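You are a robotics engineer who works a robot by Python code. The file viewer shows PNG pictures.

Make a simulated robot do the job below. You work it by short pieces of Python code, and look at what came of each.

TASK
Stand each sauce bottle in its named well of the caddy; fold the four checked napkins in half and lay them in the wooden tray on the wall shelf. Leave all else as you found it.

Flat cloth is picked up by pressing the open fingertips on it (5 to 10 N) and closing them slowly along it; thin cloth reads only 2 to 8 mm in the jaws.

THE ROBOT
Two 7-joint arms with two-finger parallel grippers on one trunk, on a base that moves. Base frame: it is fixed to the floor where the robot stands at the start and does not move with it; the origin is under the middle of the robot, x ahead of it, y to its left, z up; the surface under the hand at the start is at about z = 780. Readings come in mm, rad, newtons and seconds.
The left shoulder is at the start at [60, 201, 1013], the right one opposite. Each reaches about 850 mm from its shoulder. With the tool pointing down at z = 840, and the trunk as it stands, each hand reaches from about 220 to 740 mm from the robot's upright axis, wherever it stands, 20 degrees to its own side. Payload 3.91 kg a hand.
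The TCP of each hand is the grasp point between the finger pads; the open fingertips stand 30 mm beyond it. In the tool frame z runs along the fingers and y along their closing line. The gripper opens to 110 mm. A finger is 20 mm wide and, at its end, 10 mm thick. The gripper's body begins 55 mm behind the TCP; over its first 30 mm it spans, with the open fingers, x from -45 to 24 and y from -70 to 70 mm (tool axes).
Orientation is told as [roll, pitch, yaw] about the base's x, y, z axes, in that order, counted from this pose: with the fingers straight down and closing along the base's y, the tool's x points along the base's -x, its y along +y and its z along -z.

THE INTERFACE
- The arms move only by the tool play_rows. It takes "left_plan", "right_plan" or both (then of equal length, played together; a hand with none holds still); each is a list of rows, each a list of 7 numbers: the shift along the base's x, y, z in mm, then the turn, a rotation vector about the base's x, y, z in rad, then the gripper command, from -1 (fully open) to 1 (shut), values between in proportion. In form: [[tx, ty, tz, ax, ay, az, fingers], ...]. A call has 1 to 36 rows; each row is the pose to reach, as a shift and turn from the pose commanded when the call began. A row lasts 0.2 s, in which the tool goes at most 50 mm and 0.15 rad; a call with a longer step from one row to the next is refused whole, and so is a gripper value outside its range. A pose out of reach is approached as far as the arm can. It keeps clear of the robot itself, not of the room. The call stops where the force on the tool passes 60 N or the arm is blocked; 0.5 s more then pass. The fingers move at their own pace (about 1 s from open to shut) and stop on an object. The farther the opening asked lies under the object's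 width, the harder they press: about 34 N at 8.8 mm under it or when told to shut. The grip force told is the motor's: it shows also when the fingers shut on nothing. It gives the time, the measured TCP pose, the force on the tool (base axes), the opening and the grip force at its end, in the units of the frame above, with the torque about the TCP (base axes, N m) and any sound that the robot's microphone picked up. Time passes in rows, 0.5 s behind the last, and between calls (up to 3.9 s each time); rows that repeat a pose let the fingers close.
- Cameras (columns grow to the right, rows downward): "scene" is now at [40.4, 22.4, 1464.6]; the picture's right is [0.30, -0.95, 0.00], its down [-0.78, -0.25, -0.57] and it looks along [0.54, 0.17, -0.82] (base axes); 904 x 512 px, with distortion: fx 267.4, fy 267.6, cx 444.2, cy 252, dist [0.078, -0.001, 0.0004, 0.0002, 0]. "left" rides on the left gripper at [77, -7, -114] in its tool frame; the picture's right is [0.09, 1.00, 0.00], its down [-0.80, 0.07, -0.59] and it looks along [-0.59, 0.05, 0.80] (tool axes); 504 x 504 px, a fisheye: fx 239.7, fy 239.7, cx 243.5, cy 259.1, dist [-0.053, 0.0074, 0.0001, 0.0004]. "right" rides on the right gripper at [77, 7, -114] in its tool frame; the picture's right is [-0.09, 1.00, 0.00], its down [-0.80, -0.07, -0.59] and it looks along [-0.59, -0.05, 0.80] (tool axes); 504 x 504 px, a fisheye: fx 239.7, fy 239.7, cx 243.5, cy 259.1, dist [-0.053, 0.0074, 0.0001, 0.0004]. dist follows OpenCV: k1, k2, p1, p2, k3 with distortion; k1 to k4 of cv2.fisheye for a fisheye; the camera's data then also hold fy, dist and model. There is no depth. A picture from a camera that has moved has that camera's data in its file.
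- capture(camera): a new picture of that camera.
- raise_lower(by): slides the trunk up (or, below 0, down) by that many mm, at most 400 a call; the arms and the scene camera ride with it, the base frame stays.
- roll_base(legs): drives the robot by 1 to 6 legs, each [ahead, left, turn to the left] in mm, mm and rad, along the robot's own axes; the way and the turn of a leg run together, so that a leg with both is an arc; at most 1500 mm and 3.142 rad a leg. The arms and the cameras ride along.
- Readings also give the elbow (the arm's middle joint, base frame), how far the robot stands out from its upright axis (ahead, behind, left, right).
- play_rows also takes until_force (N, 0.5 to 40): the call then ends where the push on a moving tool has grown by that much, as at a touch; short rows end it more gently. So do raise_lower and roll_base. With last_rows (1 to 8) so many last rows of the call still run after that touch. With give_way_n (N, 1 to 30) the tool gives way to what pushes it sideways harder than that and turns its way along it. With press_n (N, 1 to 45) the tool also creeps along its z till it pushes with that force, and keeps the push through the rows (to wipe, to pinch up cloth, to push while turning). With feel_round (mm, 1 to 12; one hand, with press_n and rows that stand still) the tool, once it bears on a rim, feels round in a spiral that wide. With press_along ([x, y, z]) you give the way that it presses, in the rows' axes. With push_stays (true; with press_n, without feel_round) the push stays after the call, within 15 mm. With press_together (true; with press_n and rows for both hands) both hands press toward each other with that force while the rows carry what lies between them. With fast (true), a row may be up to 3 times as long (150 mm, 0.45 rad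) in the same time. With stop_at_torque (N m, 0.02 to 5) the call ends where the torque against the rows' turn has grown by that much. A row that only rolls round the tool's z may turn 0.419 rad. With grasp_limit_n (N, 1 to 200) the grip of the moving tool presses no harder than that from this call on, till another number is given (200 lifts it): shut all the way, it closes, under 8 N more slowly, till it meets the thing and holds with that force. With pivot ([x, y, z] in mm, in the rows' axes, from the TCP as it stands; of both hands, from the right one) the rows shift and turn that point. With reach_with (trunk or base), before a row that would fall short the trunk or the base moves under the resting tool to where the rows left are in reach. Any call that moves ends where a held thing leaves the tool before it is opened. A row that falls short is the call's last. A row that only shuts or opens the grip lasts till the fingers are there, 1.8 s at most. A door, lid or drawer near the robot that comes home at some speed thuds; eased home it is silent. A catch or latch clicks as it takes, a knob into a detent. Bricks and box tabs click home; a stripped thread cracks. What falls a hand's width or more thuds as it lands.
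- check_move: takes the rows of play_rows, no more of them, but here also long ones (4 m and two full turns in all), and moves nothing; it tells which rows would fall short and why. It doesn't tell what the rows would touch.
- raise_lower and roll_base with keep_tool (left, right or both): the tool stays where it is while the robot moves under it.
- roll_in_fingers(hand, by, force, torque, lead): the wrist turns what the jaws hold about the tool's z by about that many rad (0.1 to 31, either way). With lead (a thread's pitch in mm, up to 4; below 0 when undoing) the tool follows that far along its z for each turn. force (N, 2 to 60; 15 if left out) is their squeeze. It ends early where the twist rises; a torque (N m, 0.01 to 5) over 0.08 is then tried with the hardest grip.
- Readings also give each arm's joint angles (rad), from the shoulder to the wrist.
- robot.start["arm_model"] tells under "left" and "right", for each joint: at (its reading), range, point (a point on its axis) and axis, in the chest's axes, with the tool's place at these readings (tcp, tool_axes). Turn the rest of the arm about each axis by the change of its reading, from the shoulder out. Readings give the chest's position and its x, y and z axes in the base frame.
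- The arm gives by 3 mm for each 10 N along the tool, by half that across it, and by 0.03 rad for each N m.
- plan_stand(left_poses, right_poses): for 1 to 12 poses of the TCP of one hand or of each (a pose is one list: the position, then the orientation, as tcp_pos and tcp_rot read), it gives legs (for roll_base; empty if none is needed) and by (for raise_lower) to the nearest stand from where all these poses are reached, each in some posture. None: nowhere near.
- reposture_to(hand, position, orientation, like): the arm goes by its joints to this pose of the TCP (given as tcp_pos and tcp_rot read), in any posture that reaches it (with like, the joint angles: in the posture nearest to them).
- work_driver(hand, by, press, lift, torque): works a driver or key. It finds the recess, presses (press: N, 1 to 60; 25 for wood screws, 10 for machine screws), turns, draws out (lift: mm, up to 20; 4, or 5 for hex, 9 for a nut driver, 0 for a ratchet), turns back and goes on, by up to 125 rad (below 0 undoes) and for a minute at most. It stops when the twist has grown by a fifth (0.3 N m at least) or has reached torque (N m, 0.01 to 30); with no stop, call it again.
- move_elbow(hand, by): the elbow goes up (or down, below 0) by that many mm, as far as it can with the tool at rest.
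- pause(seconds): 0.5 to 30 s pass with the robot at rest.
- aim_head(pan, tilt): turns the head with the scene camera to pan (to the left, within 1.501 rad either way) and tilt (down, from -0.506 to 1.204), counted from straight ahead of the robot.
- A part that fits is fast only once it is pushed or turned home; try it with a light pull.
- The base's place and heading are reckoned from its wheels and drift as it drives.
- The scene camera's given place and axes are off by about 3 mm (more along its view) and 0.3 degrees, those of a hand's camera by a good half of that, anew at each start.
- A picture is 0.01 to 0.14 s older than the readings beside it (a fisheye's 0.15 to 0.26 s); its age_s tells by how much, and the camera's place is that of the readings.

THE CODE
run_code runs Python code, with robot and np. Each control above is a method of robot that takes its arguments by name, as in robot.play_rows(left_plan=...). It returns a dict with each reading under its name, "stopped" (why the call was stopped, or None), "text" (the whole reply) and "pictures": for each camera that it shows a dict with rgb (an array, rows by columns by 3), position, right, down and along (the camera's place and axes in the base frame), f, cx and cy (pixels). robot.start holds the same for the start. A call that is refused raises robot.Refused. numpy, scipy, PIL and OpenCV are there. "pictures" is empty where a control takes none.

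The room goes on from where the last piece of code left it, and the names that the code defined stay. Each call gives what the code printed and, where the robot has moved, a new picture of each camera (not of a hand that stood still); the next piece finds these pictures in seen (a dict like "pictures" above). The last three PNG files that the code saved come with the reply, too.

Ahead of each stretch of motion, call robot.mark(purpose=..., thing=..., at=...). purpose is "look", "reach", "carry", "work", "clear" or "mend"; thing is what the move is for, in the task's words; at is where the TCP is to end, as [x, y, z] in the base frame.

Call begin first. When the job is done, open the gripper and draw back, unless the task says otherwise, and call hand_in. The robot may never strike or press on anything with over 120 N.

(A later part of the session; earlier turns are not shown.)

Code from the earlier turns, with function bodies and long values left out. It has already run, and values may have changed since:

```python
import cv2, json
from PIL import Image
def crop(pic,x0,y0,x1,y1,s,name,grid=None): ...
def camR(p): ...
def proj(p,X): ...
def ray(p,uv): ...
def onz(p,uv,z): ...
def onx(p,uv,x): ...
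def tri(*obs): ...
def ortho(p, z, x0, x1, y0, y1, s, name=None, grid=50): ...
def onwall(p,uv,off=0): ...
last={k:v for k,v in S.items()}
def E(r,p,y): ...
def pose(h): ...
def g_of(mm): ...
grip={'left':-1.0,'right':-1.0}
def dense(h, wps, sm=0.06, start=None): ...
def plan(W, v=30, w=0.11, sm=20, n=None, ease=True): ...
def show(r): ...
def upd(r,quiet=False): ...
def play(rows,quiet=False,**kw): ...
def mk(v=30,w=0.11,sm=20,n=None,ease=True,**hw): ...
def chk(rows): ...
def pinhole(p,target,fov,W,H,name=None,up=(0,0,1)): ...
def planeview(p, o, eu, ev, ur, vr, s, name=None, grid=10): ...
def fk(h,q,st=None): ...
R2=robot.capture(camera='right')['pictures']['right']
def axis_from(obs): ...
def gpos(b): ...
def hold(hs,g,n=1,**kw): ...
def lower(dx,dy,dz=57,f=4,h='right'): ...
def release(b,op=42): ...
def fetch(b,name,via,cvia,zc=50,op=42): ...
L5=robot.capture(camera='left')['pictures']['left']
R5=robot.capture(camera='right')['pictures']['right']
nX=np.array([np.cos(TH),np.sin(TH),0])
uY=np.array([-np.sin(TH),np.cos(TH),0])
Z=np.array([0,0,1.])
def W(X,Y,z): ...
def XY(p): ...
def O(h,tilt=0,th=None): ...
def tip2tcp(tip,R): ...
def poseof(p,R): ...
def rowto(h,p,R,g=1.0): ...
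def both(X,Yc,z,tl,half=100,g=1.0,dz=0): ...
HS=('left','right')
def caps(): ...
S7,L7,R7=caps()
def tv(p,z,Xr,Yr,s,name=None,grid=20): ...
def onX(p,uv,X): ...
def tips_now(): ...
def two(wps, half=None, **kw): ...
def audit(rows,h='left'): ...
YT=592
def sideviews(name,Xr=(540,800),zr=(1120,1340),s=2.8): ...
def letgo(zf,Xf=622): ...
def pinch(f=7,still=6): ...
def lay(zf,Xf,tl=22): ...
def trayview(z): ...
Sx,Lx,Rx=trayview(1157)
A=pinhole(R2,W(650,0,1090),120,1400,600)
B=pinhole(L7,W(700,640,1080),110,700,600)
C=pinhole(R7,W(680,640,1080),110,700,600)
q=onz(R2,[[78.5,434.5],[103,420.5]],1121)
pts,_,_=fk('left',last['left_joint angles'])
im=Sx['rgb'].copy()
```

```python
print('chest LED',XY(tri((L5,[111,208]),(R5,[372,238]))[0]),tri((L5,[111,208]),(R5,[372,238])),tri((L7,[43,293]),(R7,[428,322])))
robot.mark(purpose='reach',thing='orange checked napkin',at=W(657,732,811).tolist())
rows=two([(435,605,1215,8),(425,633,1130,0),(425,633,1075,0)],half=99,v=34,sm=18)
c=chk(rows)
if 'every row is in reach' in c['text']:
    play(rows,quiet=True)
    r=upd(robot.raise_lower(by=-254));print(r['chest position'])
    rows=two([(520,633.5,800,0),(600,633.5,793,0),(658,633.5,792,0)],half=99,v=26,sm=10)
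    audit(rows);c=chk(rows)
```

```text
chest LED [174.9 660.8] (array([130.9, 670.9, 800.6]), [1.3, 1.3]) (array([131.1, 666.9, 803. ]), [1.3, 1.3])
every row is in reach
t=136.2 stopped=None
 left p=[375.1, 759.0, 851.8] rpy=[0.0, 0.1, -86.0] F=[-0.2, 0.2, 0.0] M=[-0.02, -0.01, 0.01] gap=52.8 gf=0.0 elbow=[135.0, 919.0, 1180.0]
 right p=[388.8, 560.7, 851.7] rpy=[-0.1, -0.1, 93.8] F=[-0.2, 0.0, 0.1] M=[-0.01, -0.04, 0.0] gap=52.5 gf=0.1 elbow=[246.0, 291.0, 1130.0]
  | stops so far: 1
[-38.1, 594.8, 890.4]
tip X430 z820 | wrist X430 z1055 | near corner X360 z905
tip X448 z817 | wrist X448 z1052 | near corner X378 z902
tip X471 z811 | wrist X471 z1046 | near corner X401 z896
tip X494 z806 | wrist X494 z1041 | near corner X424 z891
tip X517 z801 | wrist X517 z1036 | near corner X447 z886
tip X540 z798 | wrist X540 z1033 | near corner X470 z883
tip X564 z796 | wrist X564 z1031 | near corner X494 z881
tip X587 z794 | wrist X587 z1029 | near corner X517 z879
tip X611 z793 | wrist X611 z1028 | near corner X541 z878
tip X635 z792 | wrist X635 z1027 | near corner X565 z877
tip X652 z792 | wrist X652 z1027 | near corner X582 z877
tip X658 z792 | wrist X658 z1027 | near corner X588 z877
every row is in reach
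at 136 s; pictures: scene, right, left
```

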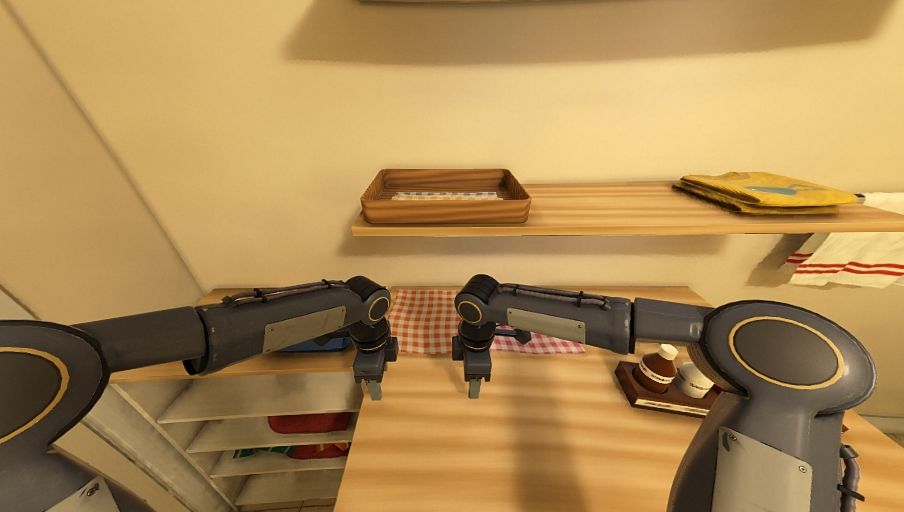

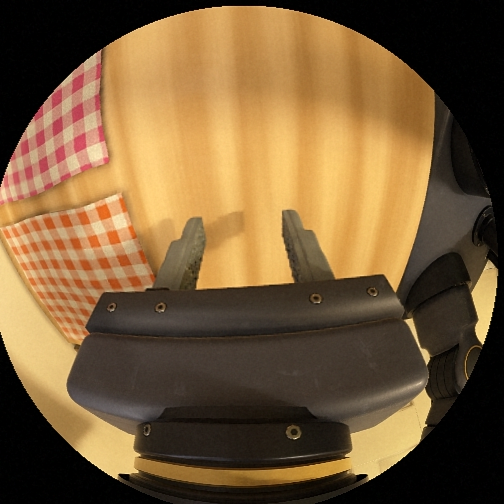

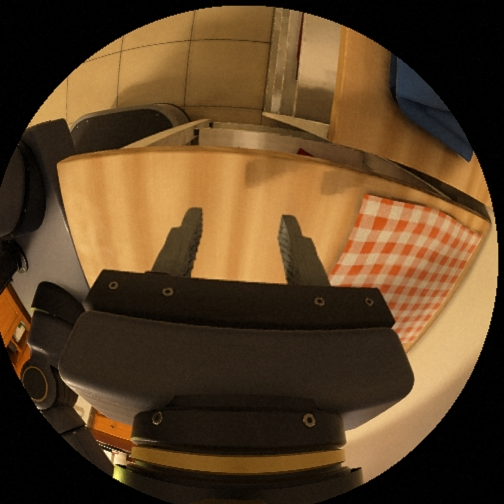

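```python
r=play(rows)
print(last['chest position'])
Sx,Lx,Rx=caps()
Image.fromarray(np.hstack([tv(Lx,783,(510,800),(665,785),4,grid=10),tv(Rx,783,(510,800),(485,605),4,grid=10)])).save('a.png')
print(XY(last['left_tcp_pos']),XY(last['right_tcp_pos']))
```

```text
t=139.0 stopped=None
 left p=[609.0, 774.4, 821.6] rpy=[-0.3, 0.0, -86.5] F=[-0.1, 0.0, -0.1] M=[-0.01, 0.01, 0.01] gap=52.8 gf=0.0 elbow=[305.0, 852.0, 1043.0]
 right p=[620.9, 577.5, 821.0] rpy=[0.0, -0.1, 93.9] F=[-0.2, 0.3, 0.1] M=[-0.04, -0.02, 0.01] gap=52.5 gf=0.0 elbow=[349.0, 420.0, 1007.0]
  | left joints allow a turn about the tool's z of: [1.745, -4.538]
  | right joints allow a turn about the tool's z of: [4.189, -1.92]
  | stops so far: 1
[-37.0, 595.0, 890.3]
[658.7 732.5] [657.6 535.3]
at 139 s; pictures: scene, right, left, a.png
```

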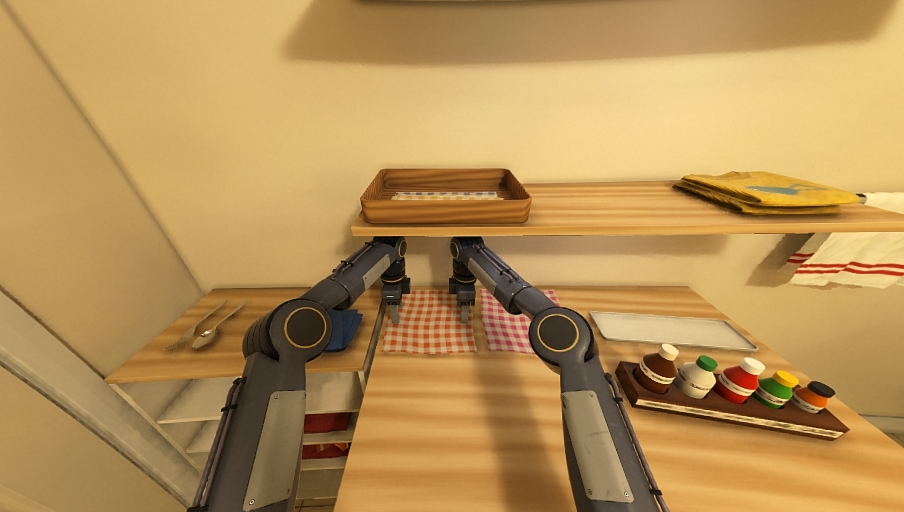

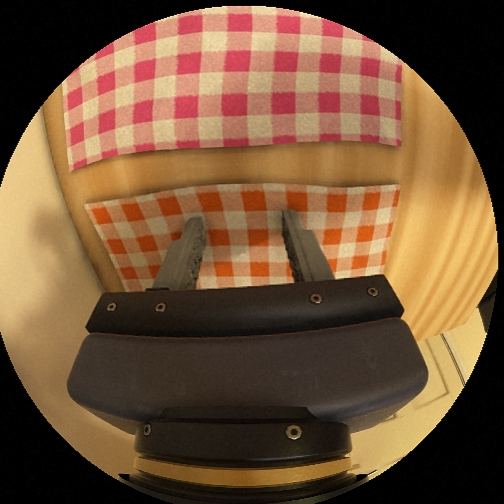

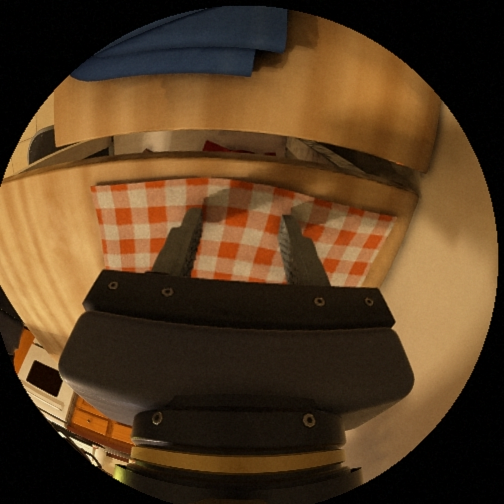

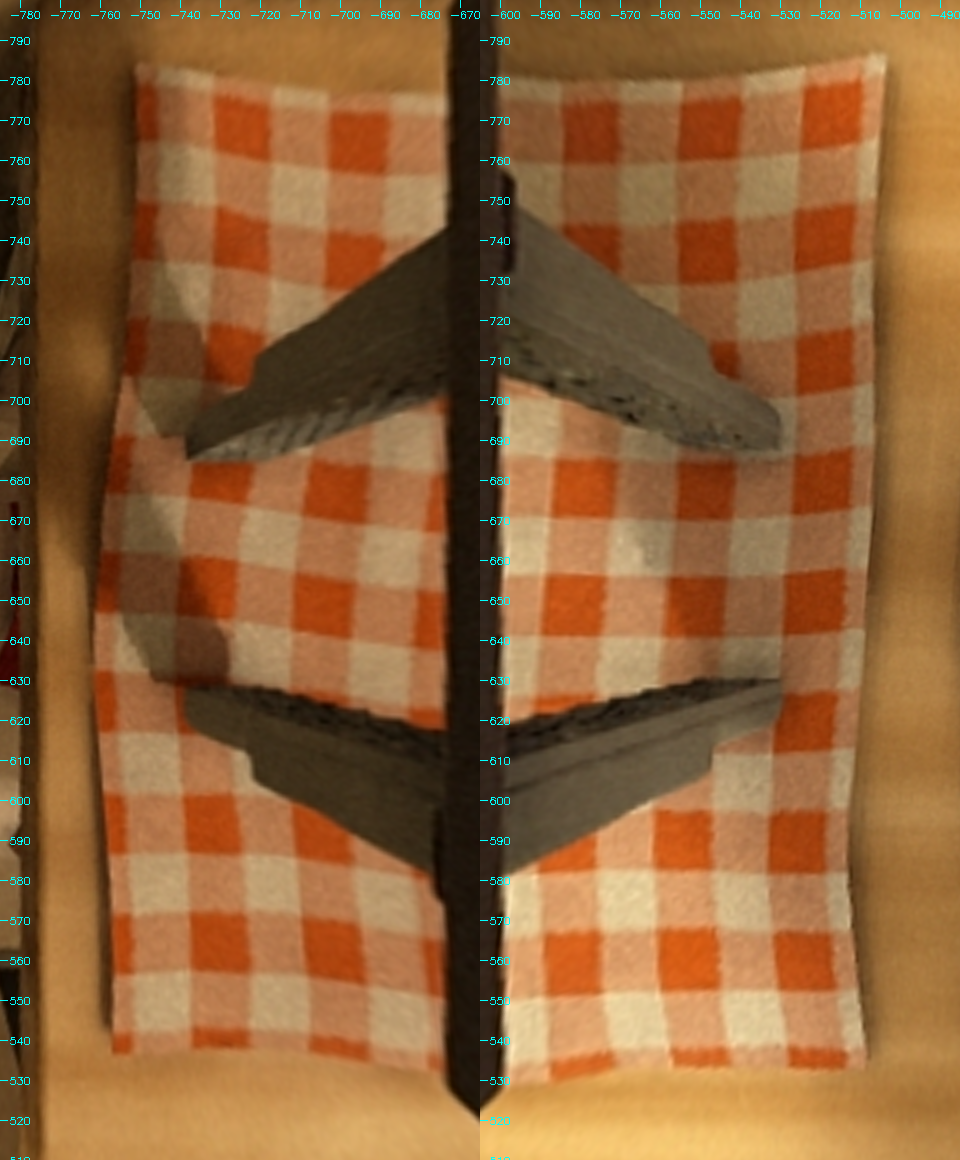

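```python
def pinch(f=7,still=6):
    gs=[grip['left']]*still+[g_of(x) for x in (47,42,37,32,27,22,17,12,7)]+[1.0,1.0]
    return play({h:[[0,0,0,0,0,0,g] for g in gs] for h in HS},press_n=f)
robot.mark(purpose='work',thing='orange checked napkin (pinch up its middle line)',at=W(661,733,811).tolist())
play(mk(n=2,ease=False,left=[(W(660.5,733,816),O('left'),None)],right=[(W(661,534.5,816),O('right'),None)]),quiet=True)
r=pinch()
Sx,Lx,Rx=caps()
Image.fromarray(np.hstack([tv(Lx,783,(510,800),(665,785),4,grid=10),tv(Rx,783,(510,800),(485,605),4,grid=10)])).save('a.png')
print(XY(last['left_tcp_pos']),XY(last['right_tcp_pos']))
```

```text
t=143.7 stopped=None
 left p=[610.5, 774.6, 811.5] rpy=[0.3, 0.0, -86.1] F=[-0.2, -0.3, 6.0] M=[0.01, 0.08, 0.01] gap=2.1 gf=22.0 elbow=[306.0, 853.0, 1040.0]
 right p=[625.0, 576.6, 811.5] rpy=[-0.3, 0.1, 93.5] F=[0.2, 0.7, 7.4] M=[-0.08, -0.03, 0.01] gap=2.1 gf=26.6 elbow=[351.0, 423.0, 1001.0]
  | left joints allow a turn about the tool's z of: [1.745, -4.538]
  | right joints allow a turn about the tool's z of: [4.189, -1.92]
  | stops so far: 1
[660.3 732.6] [661.7 534.1]
at 144 s; pictures: scene, right, left, a.png
```

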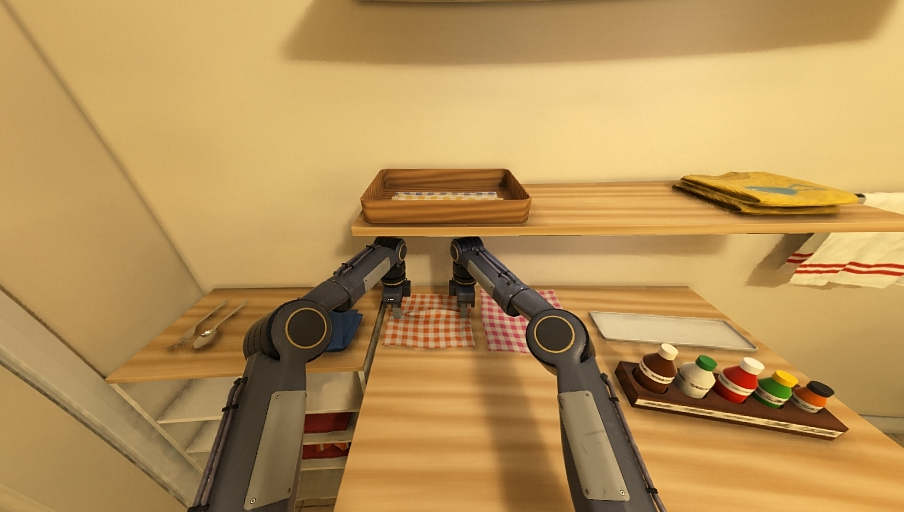

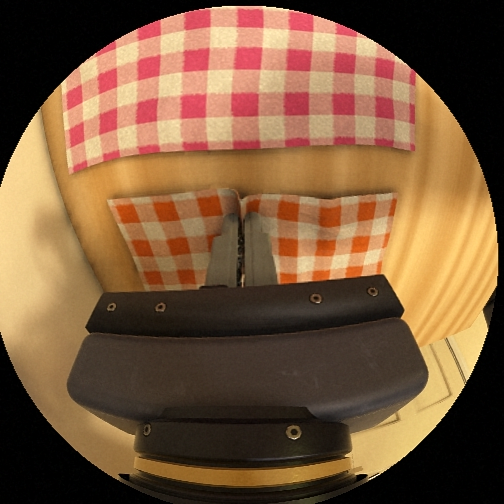

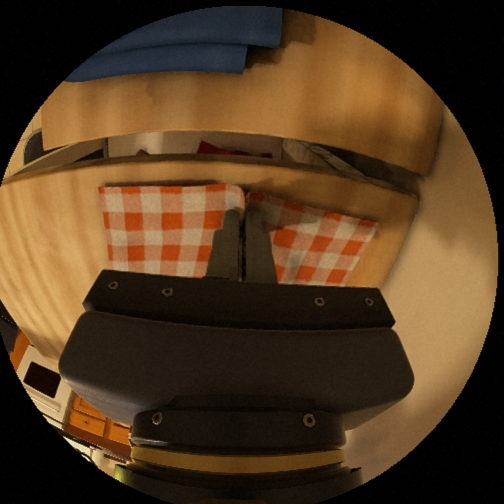

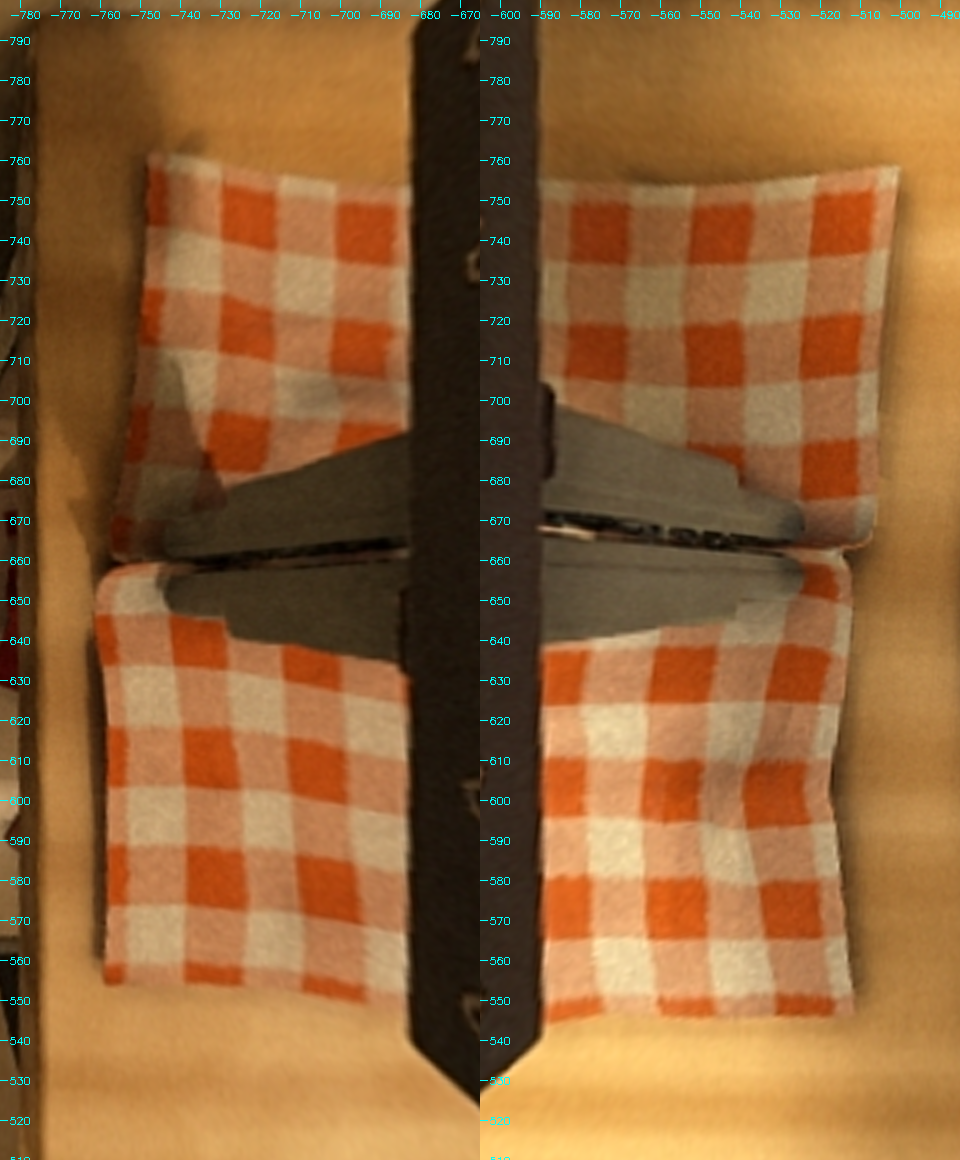

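```python
def liftout(Yc,Y2):
    t=tips_now();X0=(t['left']+t['right'])@nX/2;hf=np.linalg.norm(t['left']-t['right'])/2
    return two([(X0-8,Yc,799,8),(X0-28,Yc,832,22),(X0-60,Yc+(Y2-Yc)*.15,876,35),(545,Yc+(Y2-Yc)*.45,918,39),(425,Y2,950,32)],half=hf-0.7,v=24,sm=8)
rows=liftout(633.4,610);audit(rows);c=chk(rows)
if 'every row is in reach' in c['text']:
    robot.mark(purpose='work',thing='orange checked napkin (lift it by the fold, so it folds in half)',at=tip2tcp(W(425,710,950),O('left',32)).tolist())
    r=play(rows)
    Sx,Lx,Rx=sideviews('a.png',Xr=(330,560),zr=(780,1000));crop(Sx,340,270,560,420,5,'b.png')
```

```text
tip X659 z785 | wrist X651 z1020 | near corner X586 z868
tip X654 z796 | wrist X627 z1029 | near corner X575 z872
tip X646 z810 | wrist X594 z1039 | near corner X559 z877
tip X637 z825 | wrist X561 z1047 | near corner X543 z882
tip X626 z842 | wrist X527 z1055 | near corner X527 z889
tip X612 z860 | wrist X494 z1063 | near corner X509 z898
tip X598 z878 | wrist X463 z1071 | near corner X492 z908
tip X579 z892 | wrist X439 z1081 | near corner X472 z919
tip X560 z906 | wrist X416 z1092 | near corner X453 z930
tip X541 z919 | wrist X394 z1102 | near corner X433 z941
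tip X518 z925 | wrist X375 z1112 | near corner X411 z950
tip X495 z931 | wrist X356 z1121 | near corner X388 z959
tip X471 z938 | wrist X338 z1131 | near corner X365 z968
tip X448 z944 | wrist X319 z1140 | near corner X343 z976
tip X431 z948 | wrist X305 z1147 | near corner X326 z983
tip X425 z950 | wrist X300 z1149 | near corner X321 z985
every row is in reach
t=147.4 stopped=None
 left p=[361.5, 734.2, 972.5] rpy=[32.2, -0.3, -86.3] F=[-2.1, 0.7, 0.5] M=[-0.1, -0.17, -0.05] gap=2.1 gf=21.9 elbow=[8.0, 914.0, 1209.0]
 right p=[374.2, 536.9, 971.8] rpy=[-31.6, 0.0, 93.9] F=[0.5, -0.2, -0.2] M=[0.05, 0.03, 0.04] gap=2.1 gf=26.4 elbow=[84.0, 282.0, 1205.0]
  | left joints allow a turn about the tool's z of: [2.269, -3.665]
  | right joints allow a turn about the tool's z of: [3.491, -2.618]
  | stops so far: 1
at 147 s; pictures: scene, right, left, a.png, b.png
```

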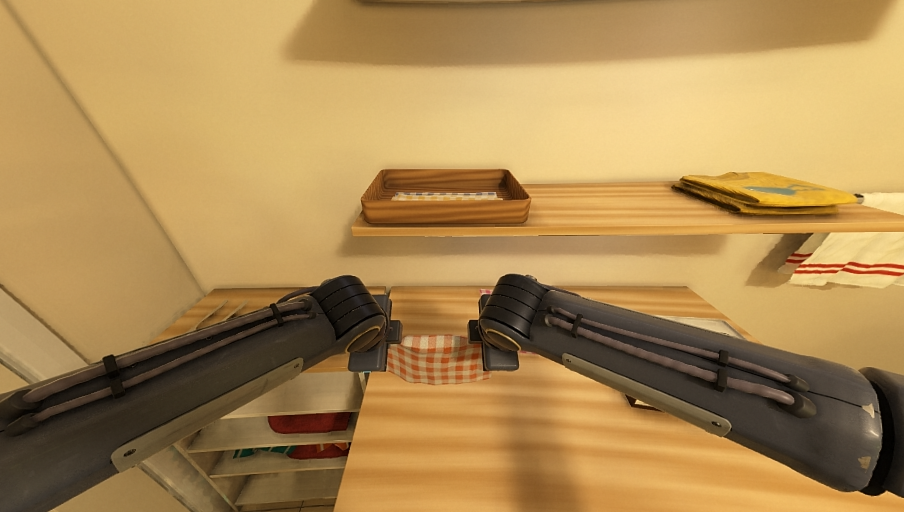

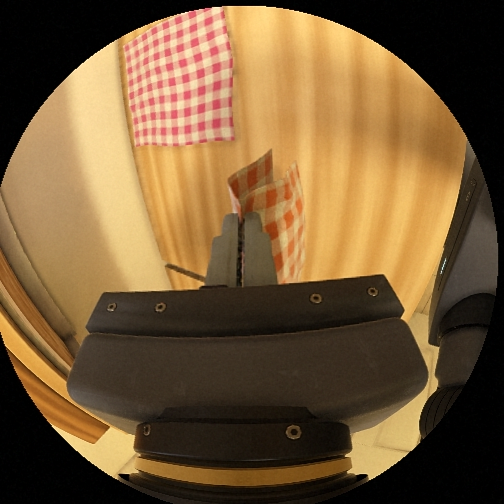

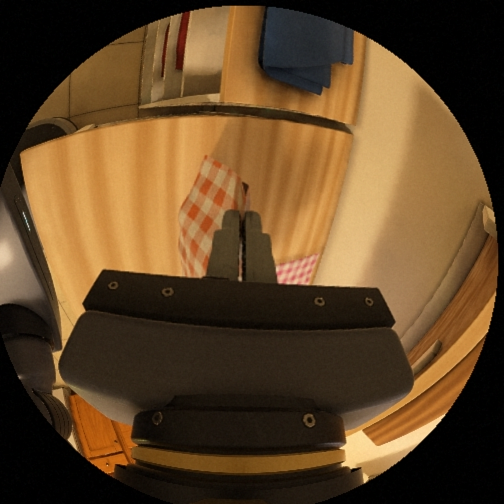

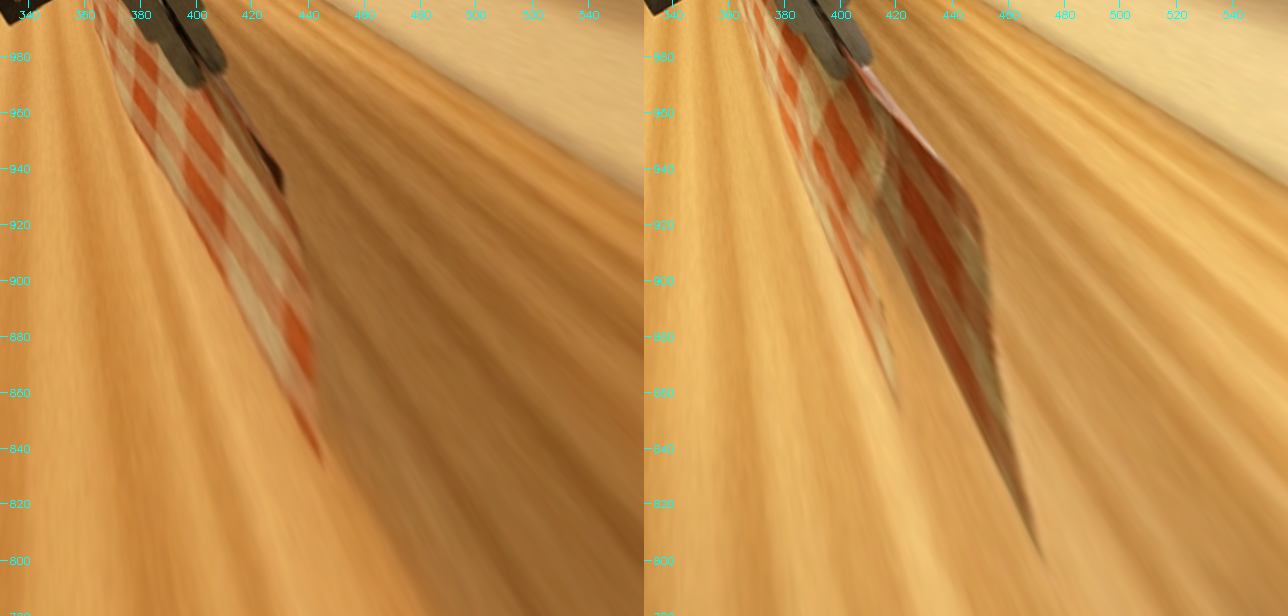

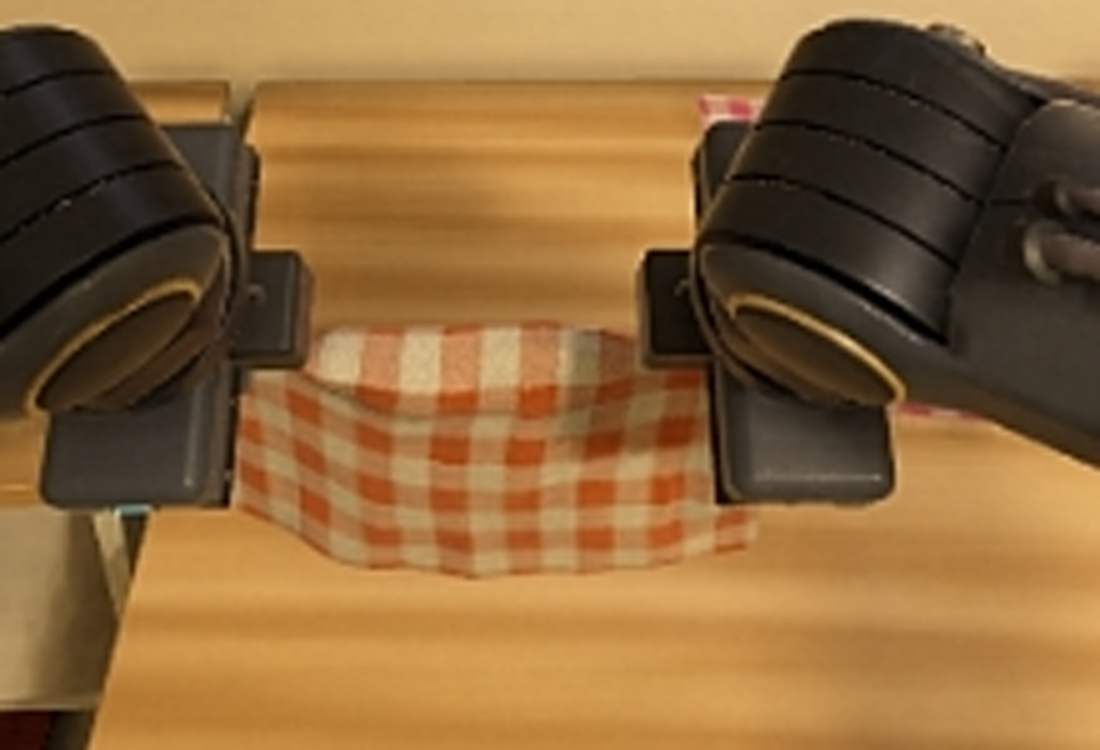

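```python
robot.mark(purpose='carry',thing='orange checked napkin',at=tip2tcp(W(630,YT+100,1178),O('left',20)).tolist())
upd(robot.raise_lower(by=254),quiet=True)
rows=two([(440,598,1285,48),(495,YT,1330,60),(685,YT,1324,61),(734,YT,1280,47)],v=32,sm=16)
c=chk(rows)
if 'every row is in reach' in c['text']:
    r=play(rows)
    Sx,Lx,Rx=sideviews('a.png');crop(Sx,350,190,550,330,6,'b.png')
```

```text
every row is in reach
t=154.7 stopped=None
 left p=[664.5, 735.4, 1300.2] rpy=[46.9, 0.2, -86.3] F=[-3.1, 0.8, 1.0] M=[-0.09, -0.18, -0.1] gap=2.1 gf=21.6 elbow=[232.0, 855.0, 1391.0]
 right p=[677.2, 539.1, 1300.5] rpy=[-46.9, 0.2, 94.0] F=[0.2, -0.3, 0.0] M=[0.05, -0.02, 0.05] gap=2.1 gf=26.9 elbow=[280.0, 349.0, 1368.0]
  | left joints allow a turn about the tool's z of: [1.92, -4.189]
  | right joints allow a turn about the tool's z of: [4.014, -1.92]
  | stops so far: 1
at 155 s; pictures: scene, right, left, a.png, b.png
```

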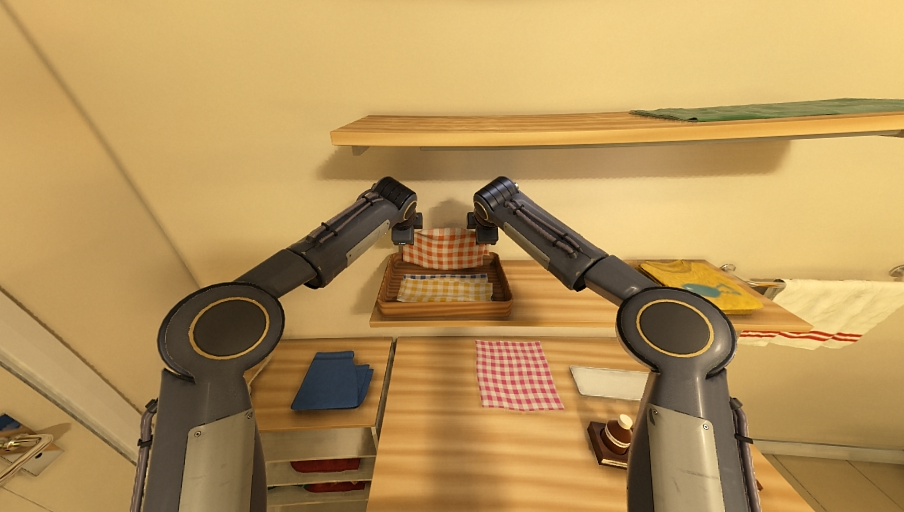

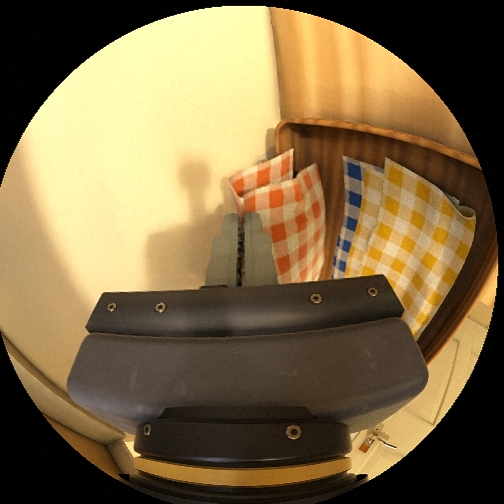

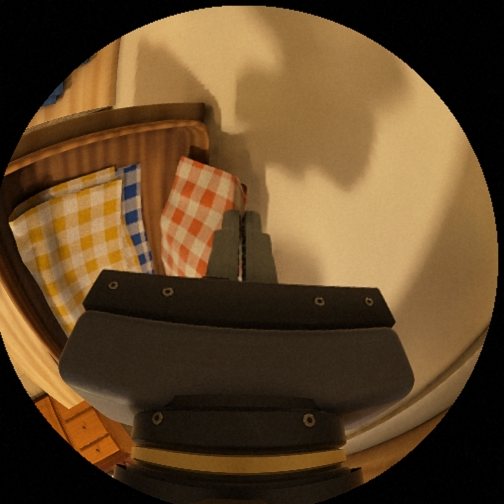

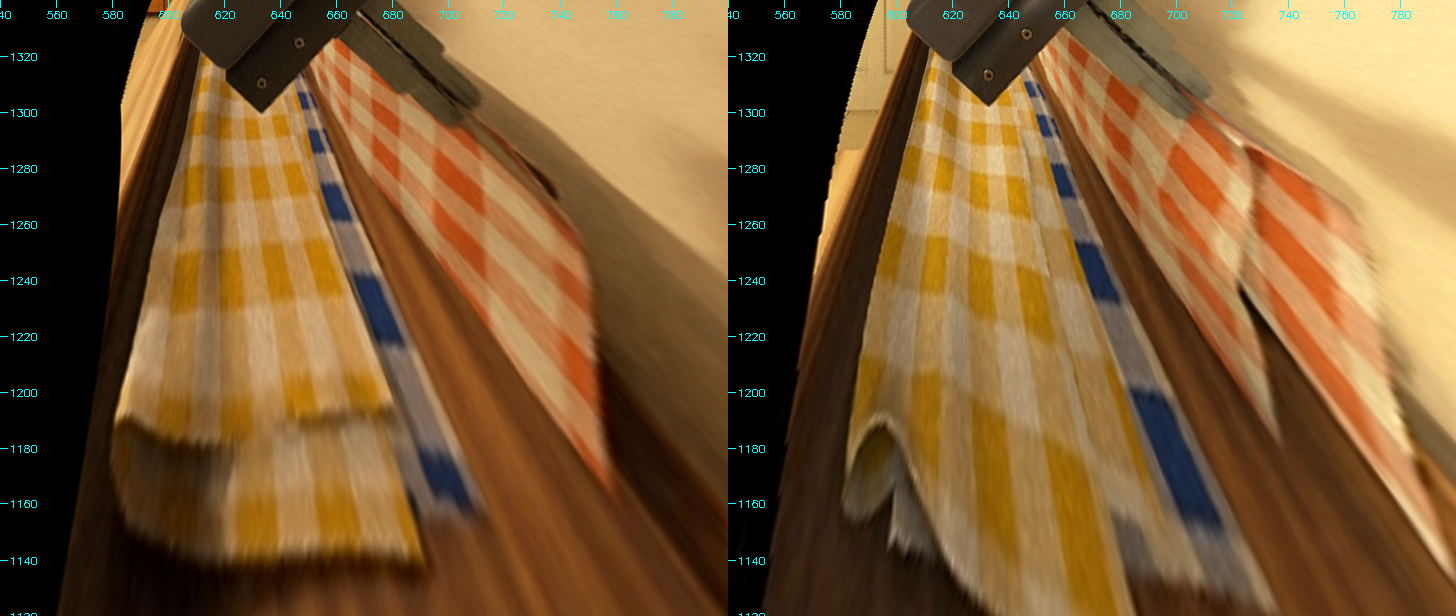

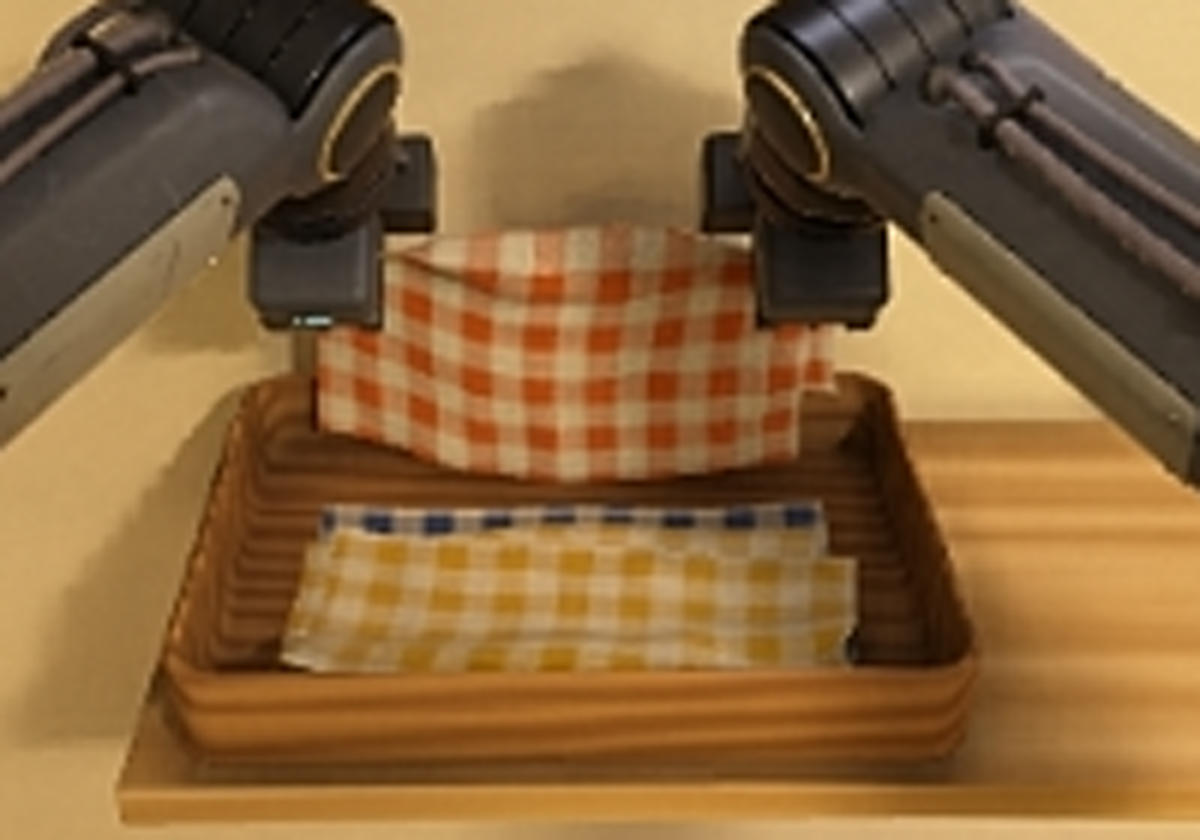

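```python
def lay2(wps,z):
    r=play(two(wps,v=16,sm=8))
    Sx,Lx,Rx=caps();crop(Sx,365,235,525,325,8,'b.png')
    Image.fromarray(np.hstack([tv(Lx,z,(560,770),(630,750),4.5,grid=10),tv(Rx,z,(560,770),(440,560),4.5,grid=10)])).save('a.png')
    return Sx,Lx,Rx
Sx,Lx,Rx=lay2([(724,YT,1256,41),(675,YT,1211,30),(632,YT,1174,20)],1155)
```

```text
t=158.6 stopped=None
 left p=[575.2, 730.1, 1203.0] rpy=[20.0, 0.1, -86.3] F=[-1.6, 0.6, 0.6] M=[-0.09, -0.17, -0.03] gap=2.1 gf=21.1 elbow=[229.0, 876.0, 1388.0]
 right p=[588.2, 533.1, 1203.4] rpy=[-20.2, 0.1, 93.5] F=[0.4, -0.1, -0.2] M=[0.02, 0.01, 0.02] gap=2.1 gf=26.0 elbow=[281.0, 325.0, 1362.0]
  | left joints allow a turn about the tool's z of: [2.094, -4.712]
  | right joints allow a turn about the tool's z of: [4.189, -2.094]
  | stops so far: 1
at 159 s; pictures: scene, right, left, b.png, a.png
```

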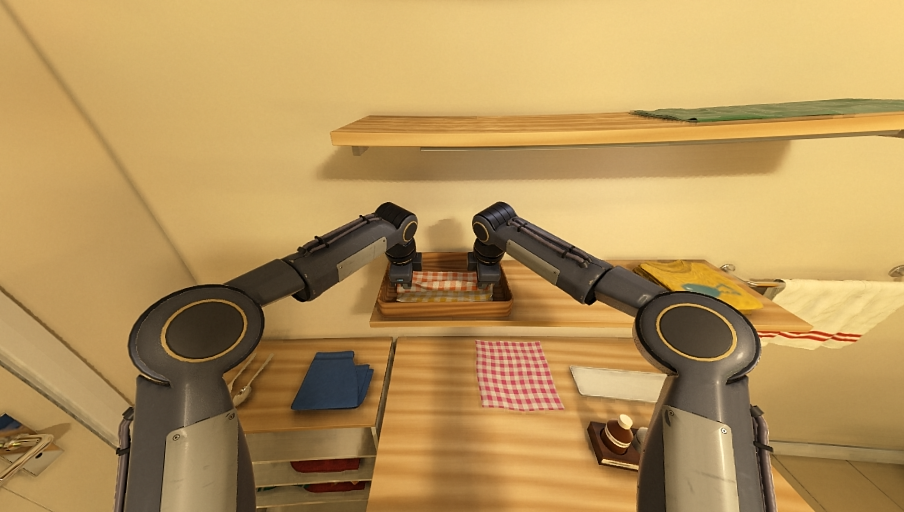

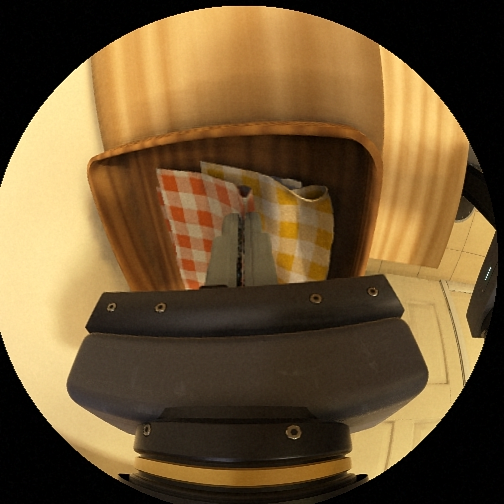

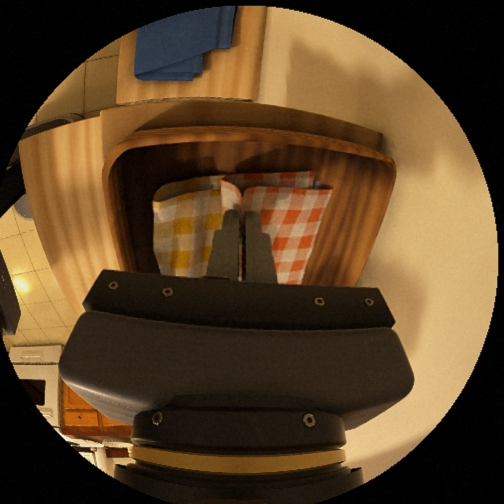

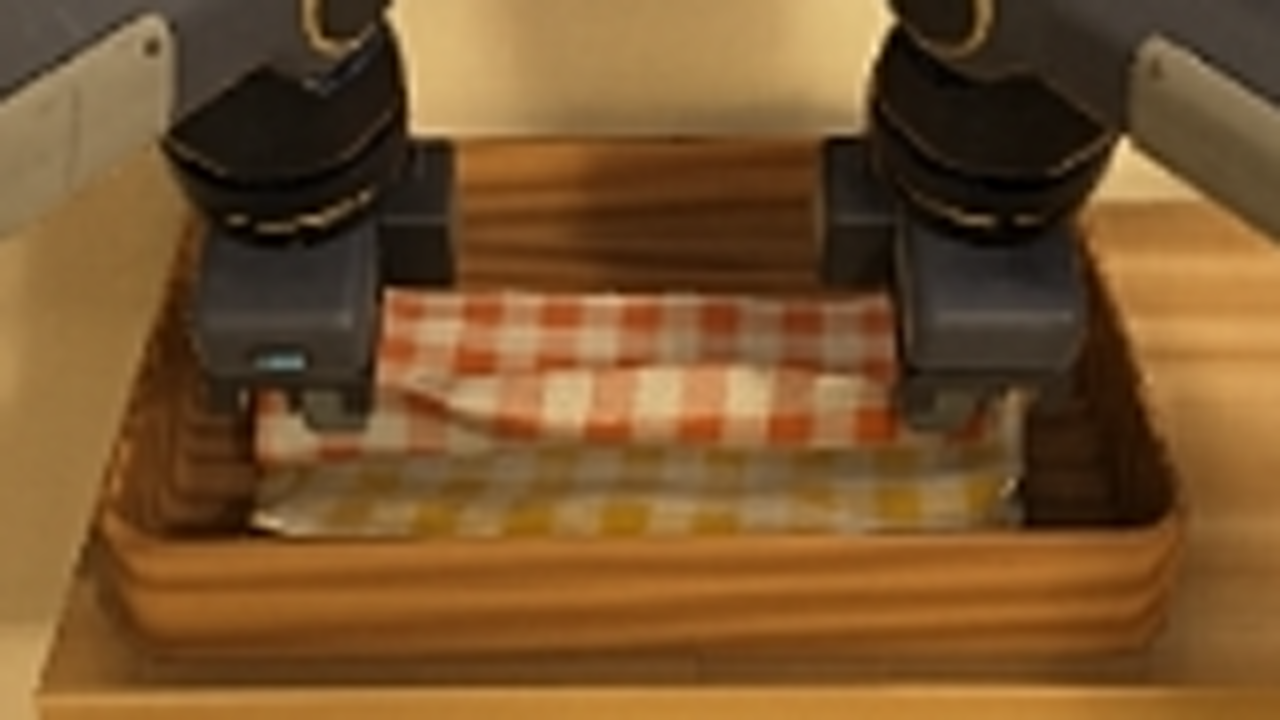

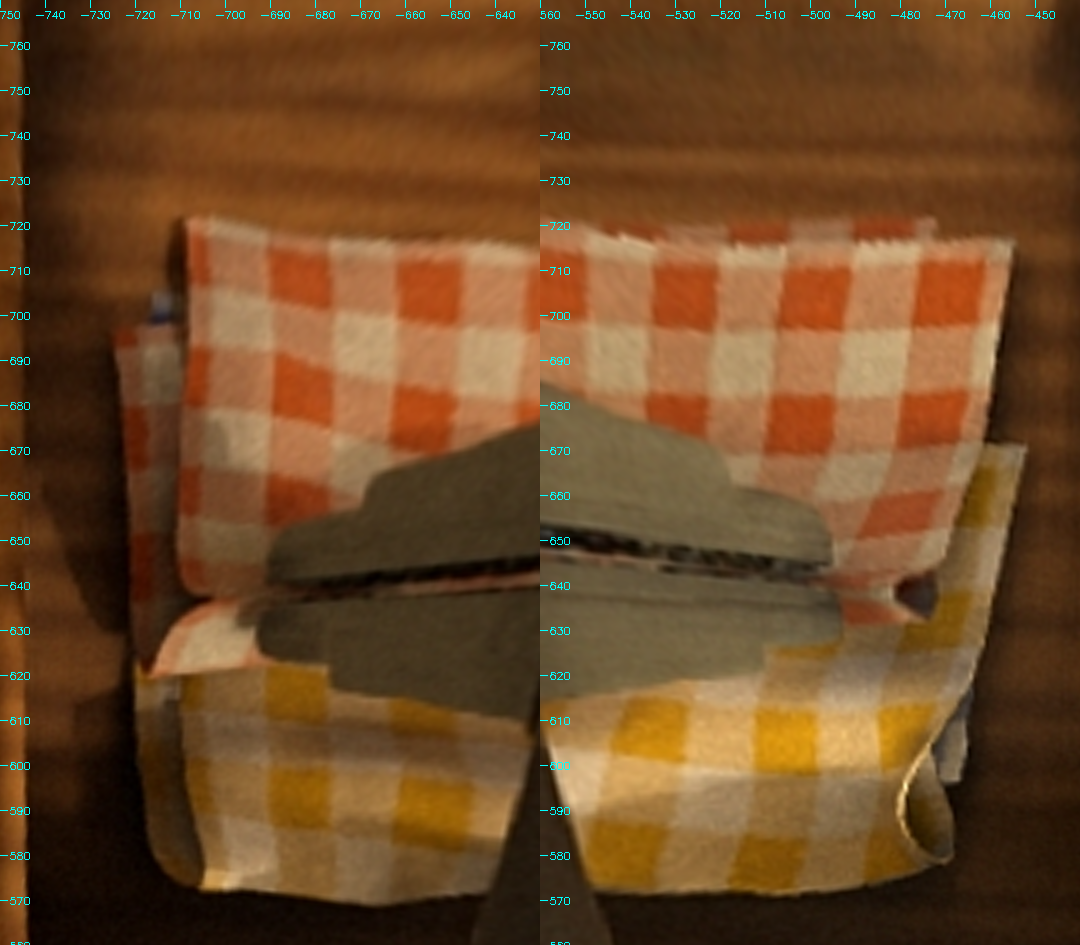

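```python
play(two([(617,YT,1177,16)],v=8,n=3,ease=False,sm=0),quiet=True)
robot.mark(purpose='clear',thing='folded orange napkin in the tray',at=tip2tcp(W(520,YT+100,1238),O('left',14)).tolist())
hold(HS,g_of(17),quiet=True)
r=play(two([(600,YT,1182,13),(592,YT,1203,12),(582,YT,1226,13,g_of(26)),(520,YT,1238,14,g_of(52))],v=18,sm=5))
Sx,Lx,Rx=trayview(1160)
```

```text
t=163.2 stopped=None
 left p=[466.0, 722.9, 1266.6] rpy=[14.3, 0.1, -86.3] F=[-1.1, 0.5, 0.2] M=[-0.07, -0.1, -0.02] gap=53.2 gf=0.0 elbow=[156.0, 893.0, 1433.0]
 right p=[478.5, 525.8, 1266.7] rpy=[-14.0, -0.4, 93.8] F=[0.4, -0.1, 0.0] M=[0.02, 0.04, 0.01] gap=53.2 gf=0.0 elbow=[217.0, 297.0, 1408.0]
  | left joints allow a turn about the tool's z of: [2.269, -4.189]
  | right joints allow a turn about the tool's z of: [4.014, -2.269]
  | stops so far: 1
at 163 s; pictures: scene, right, left, a.png, b.png
```

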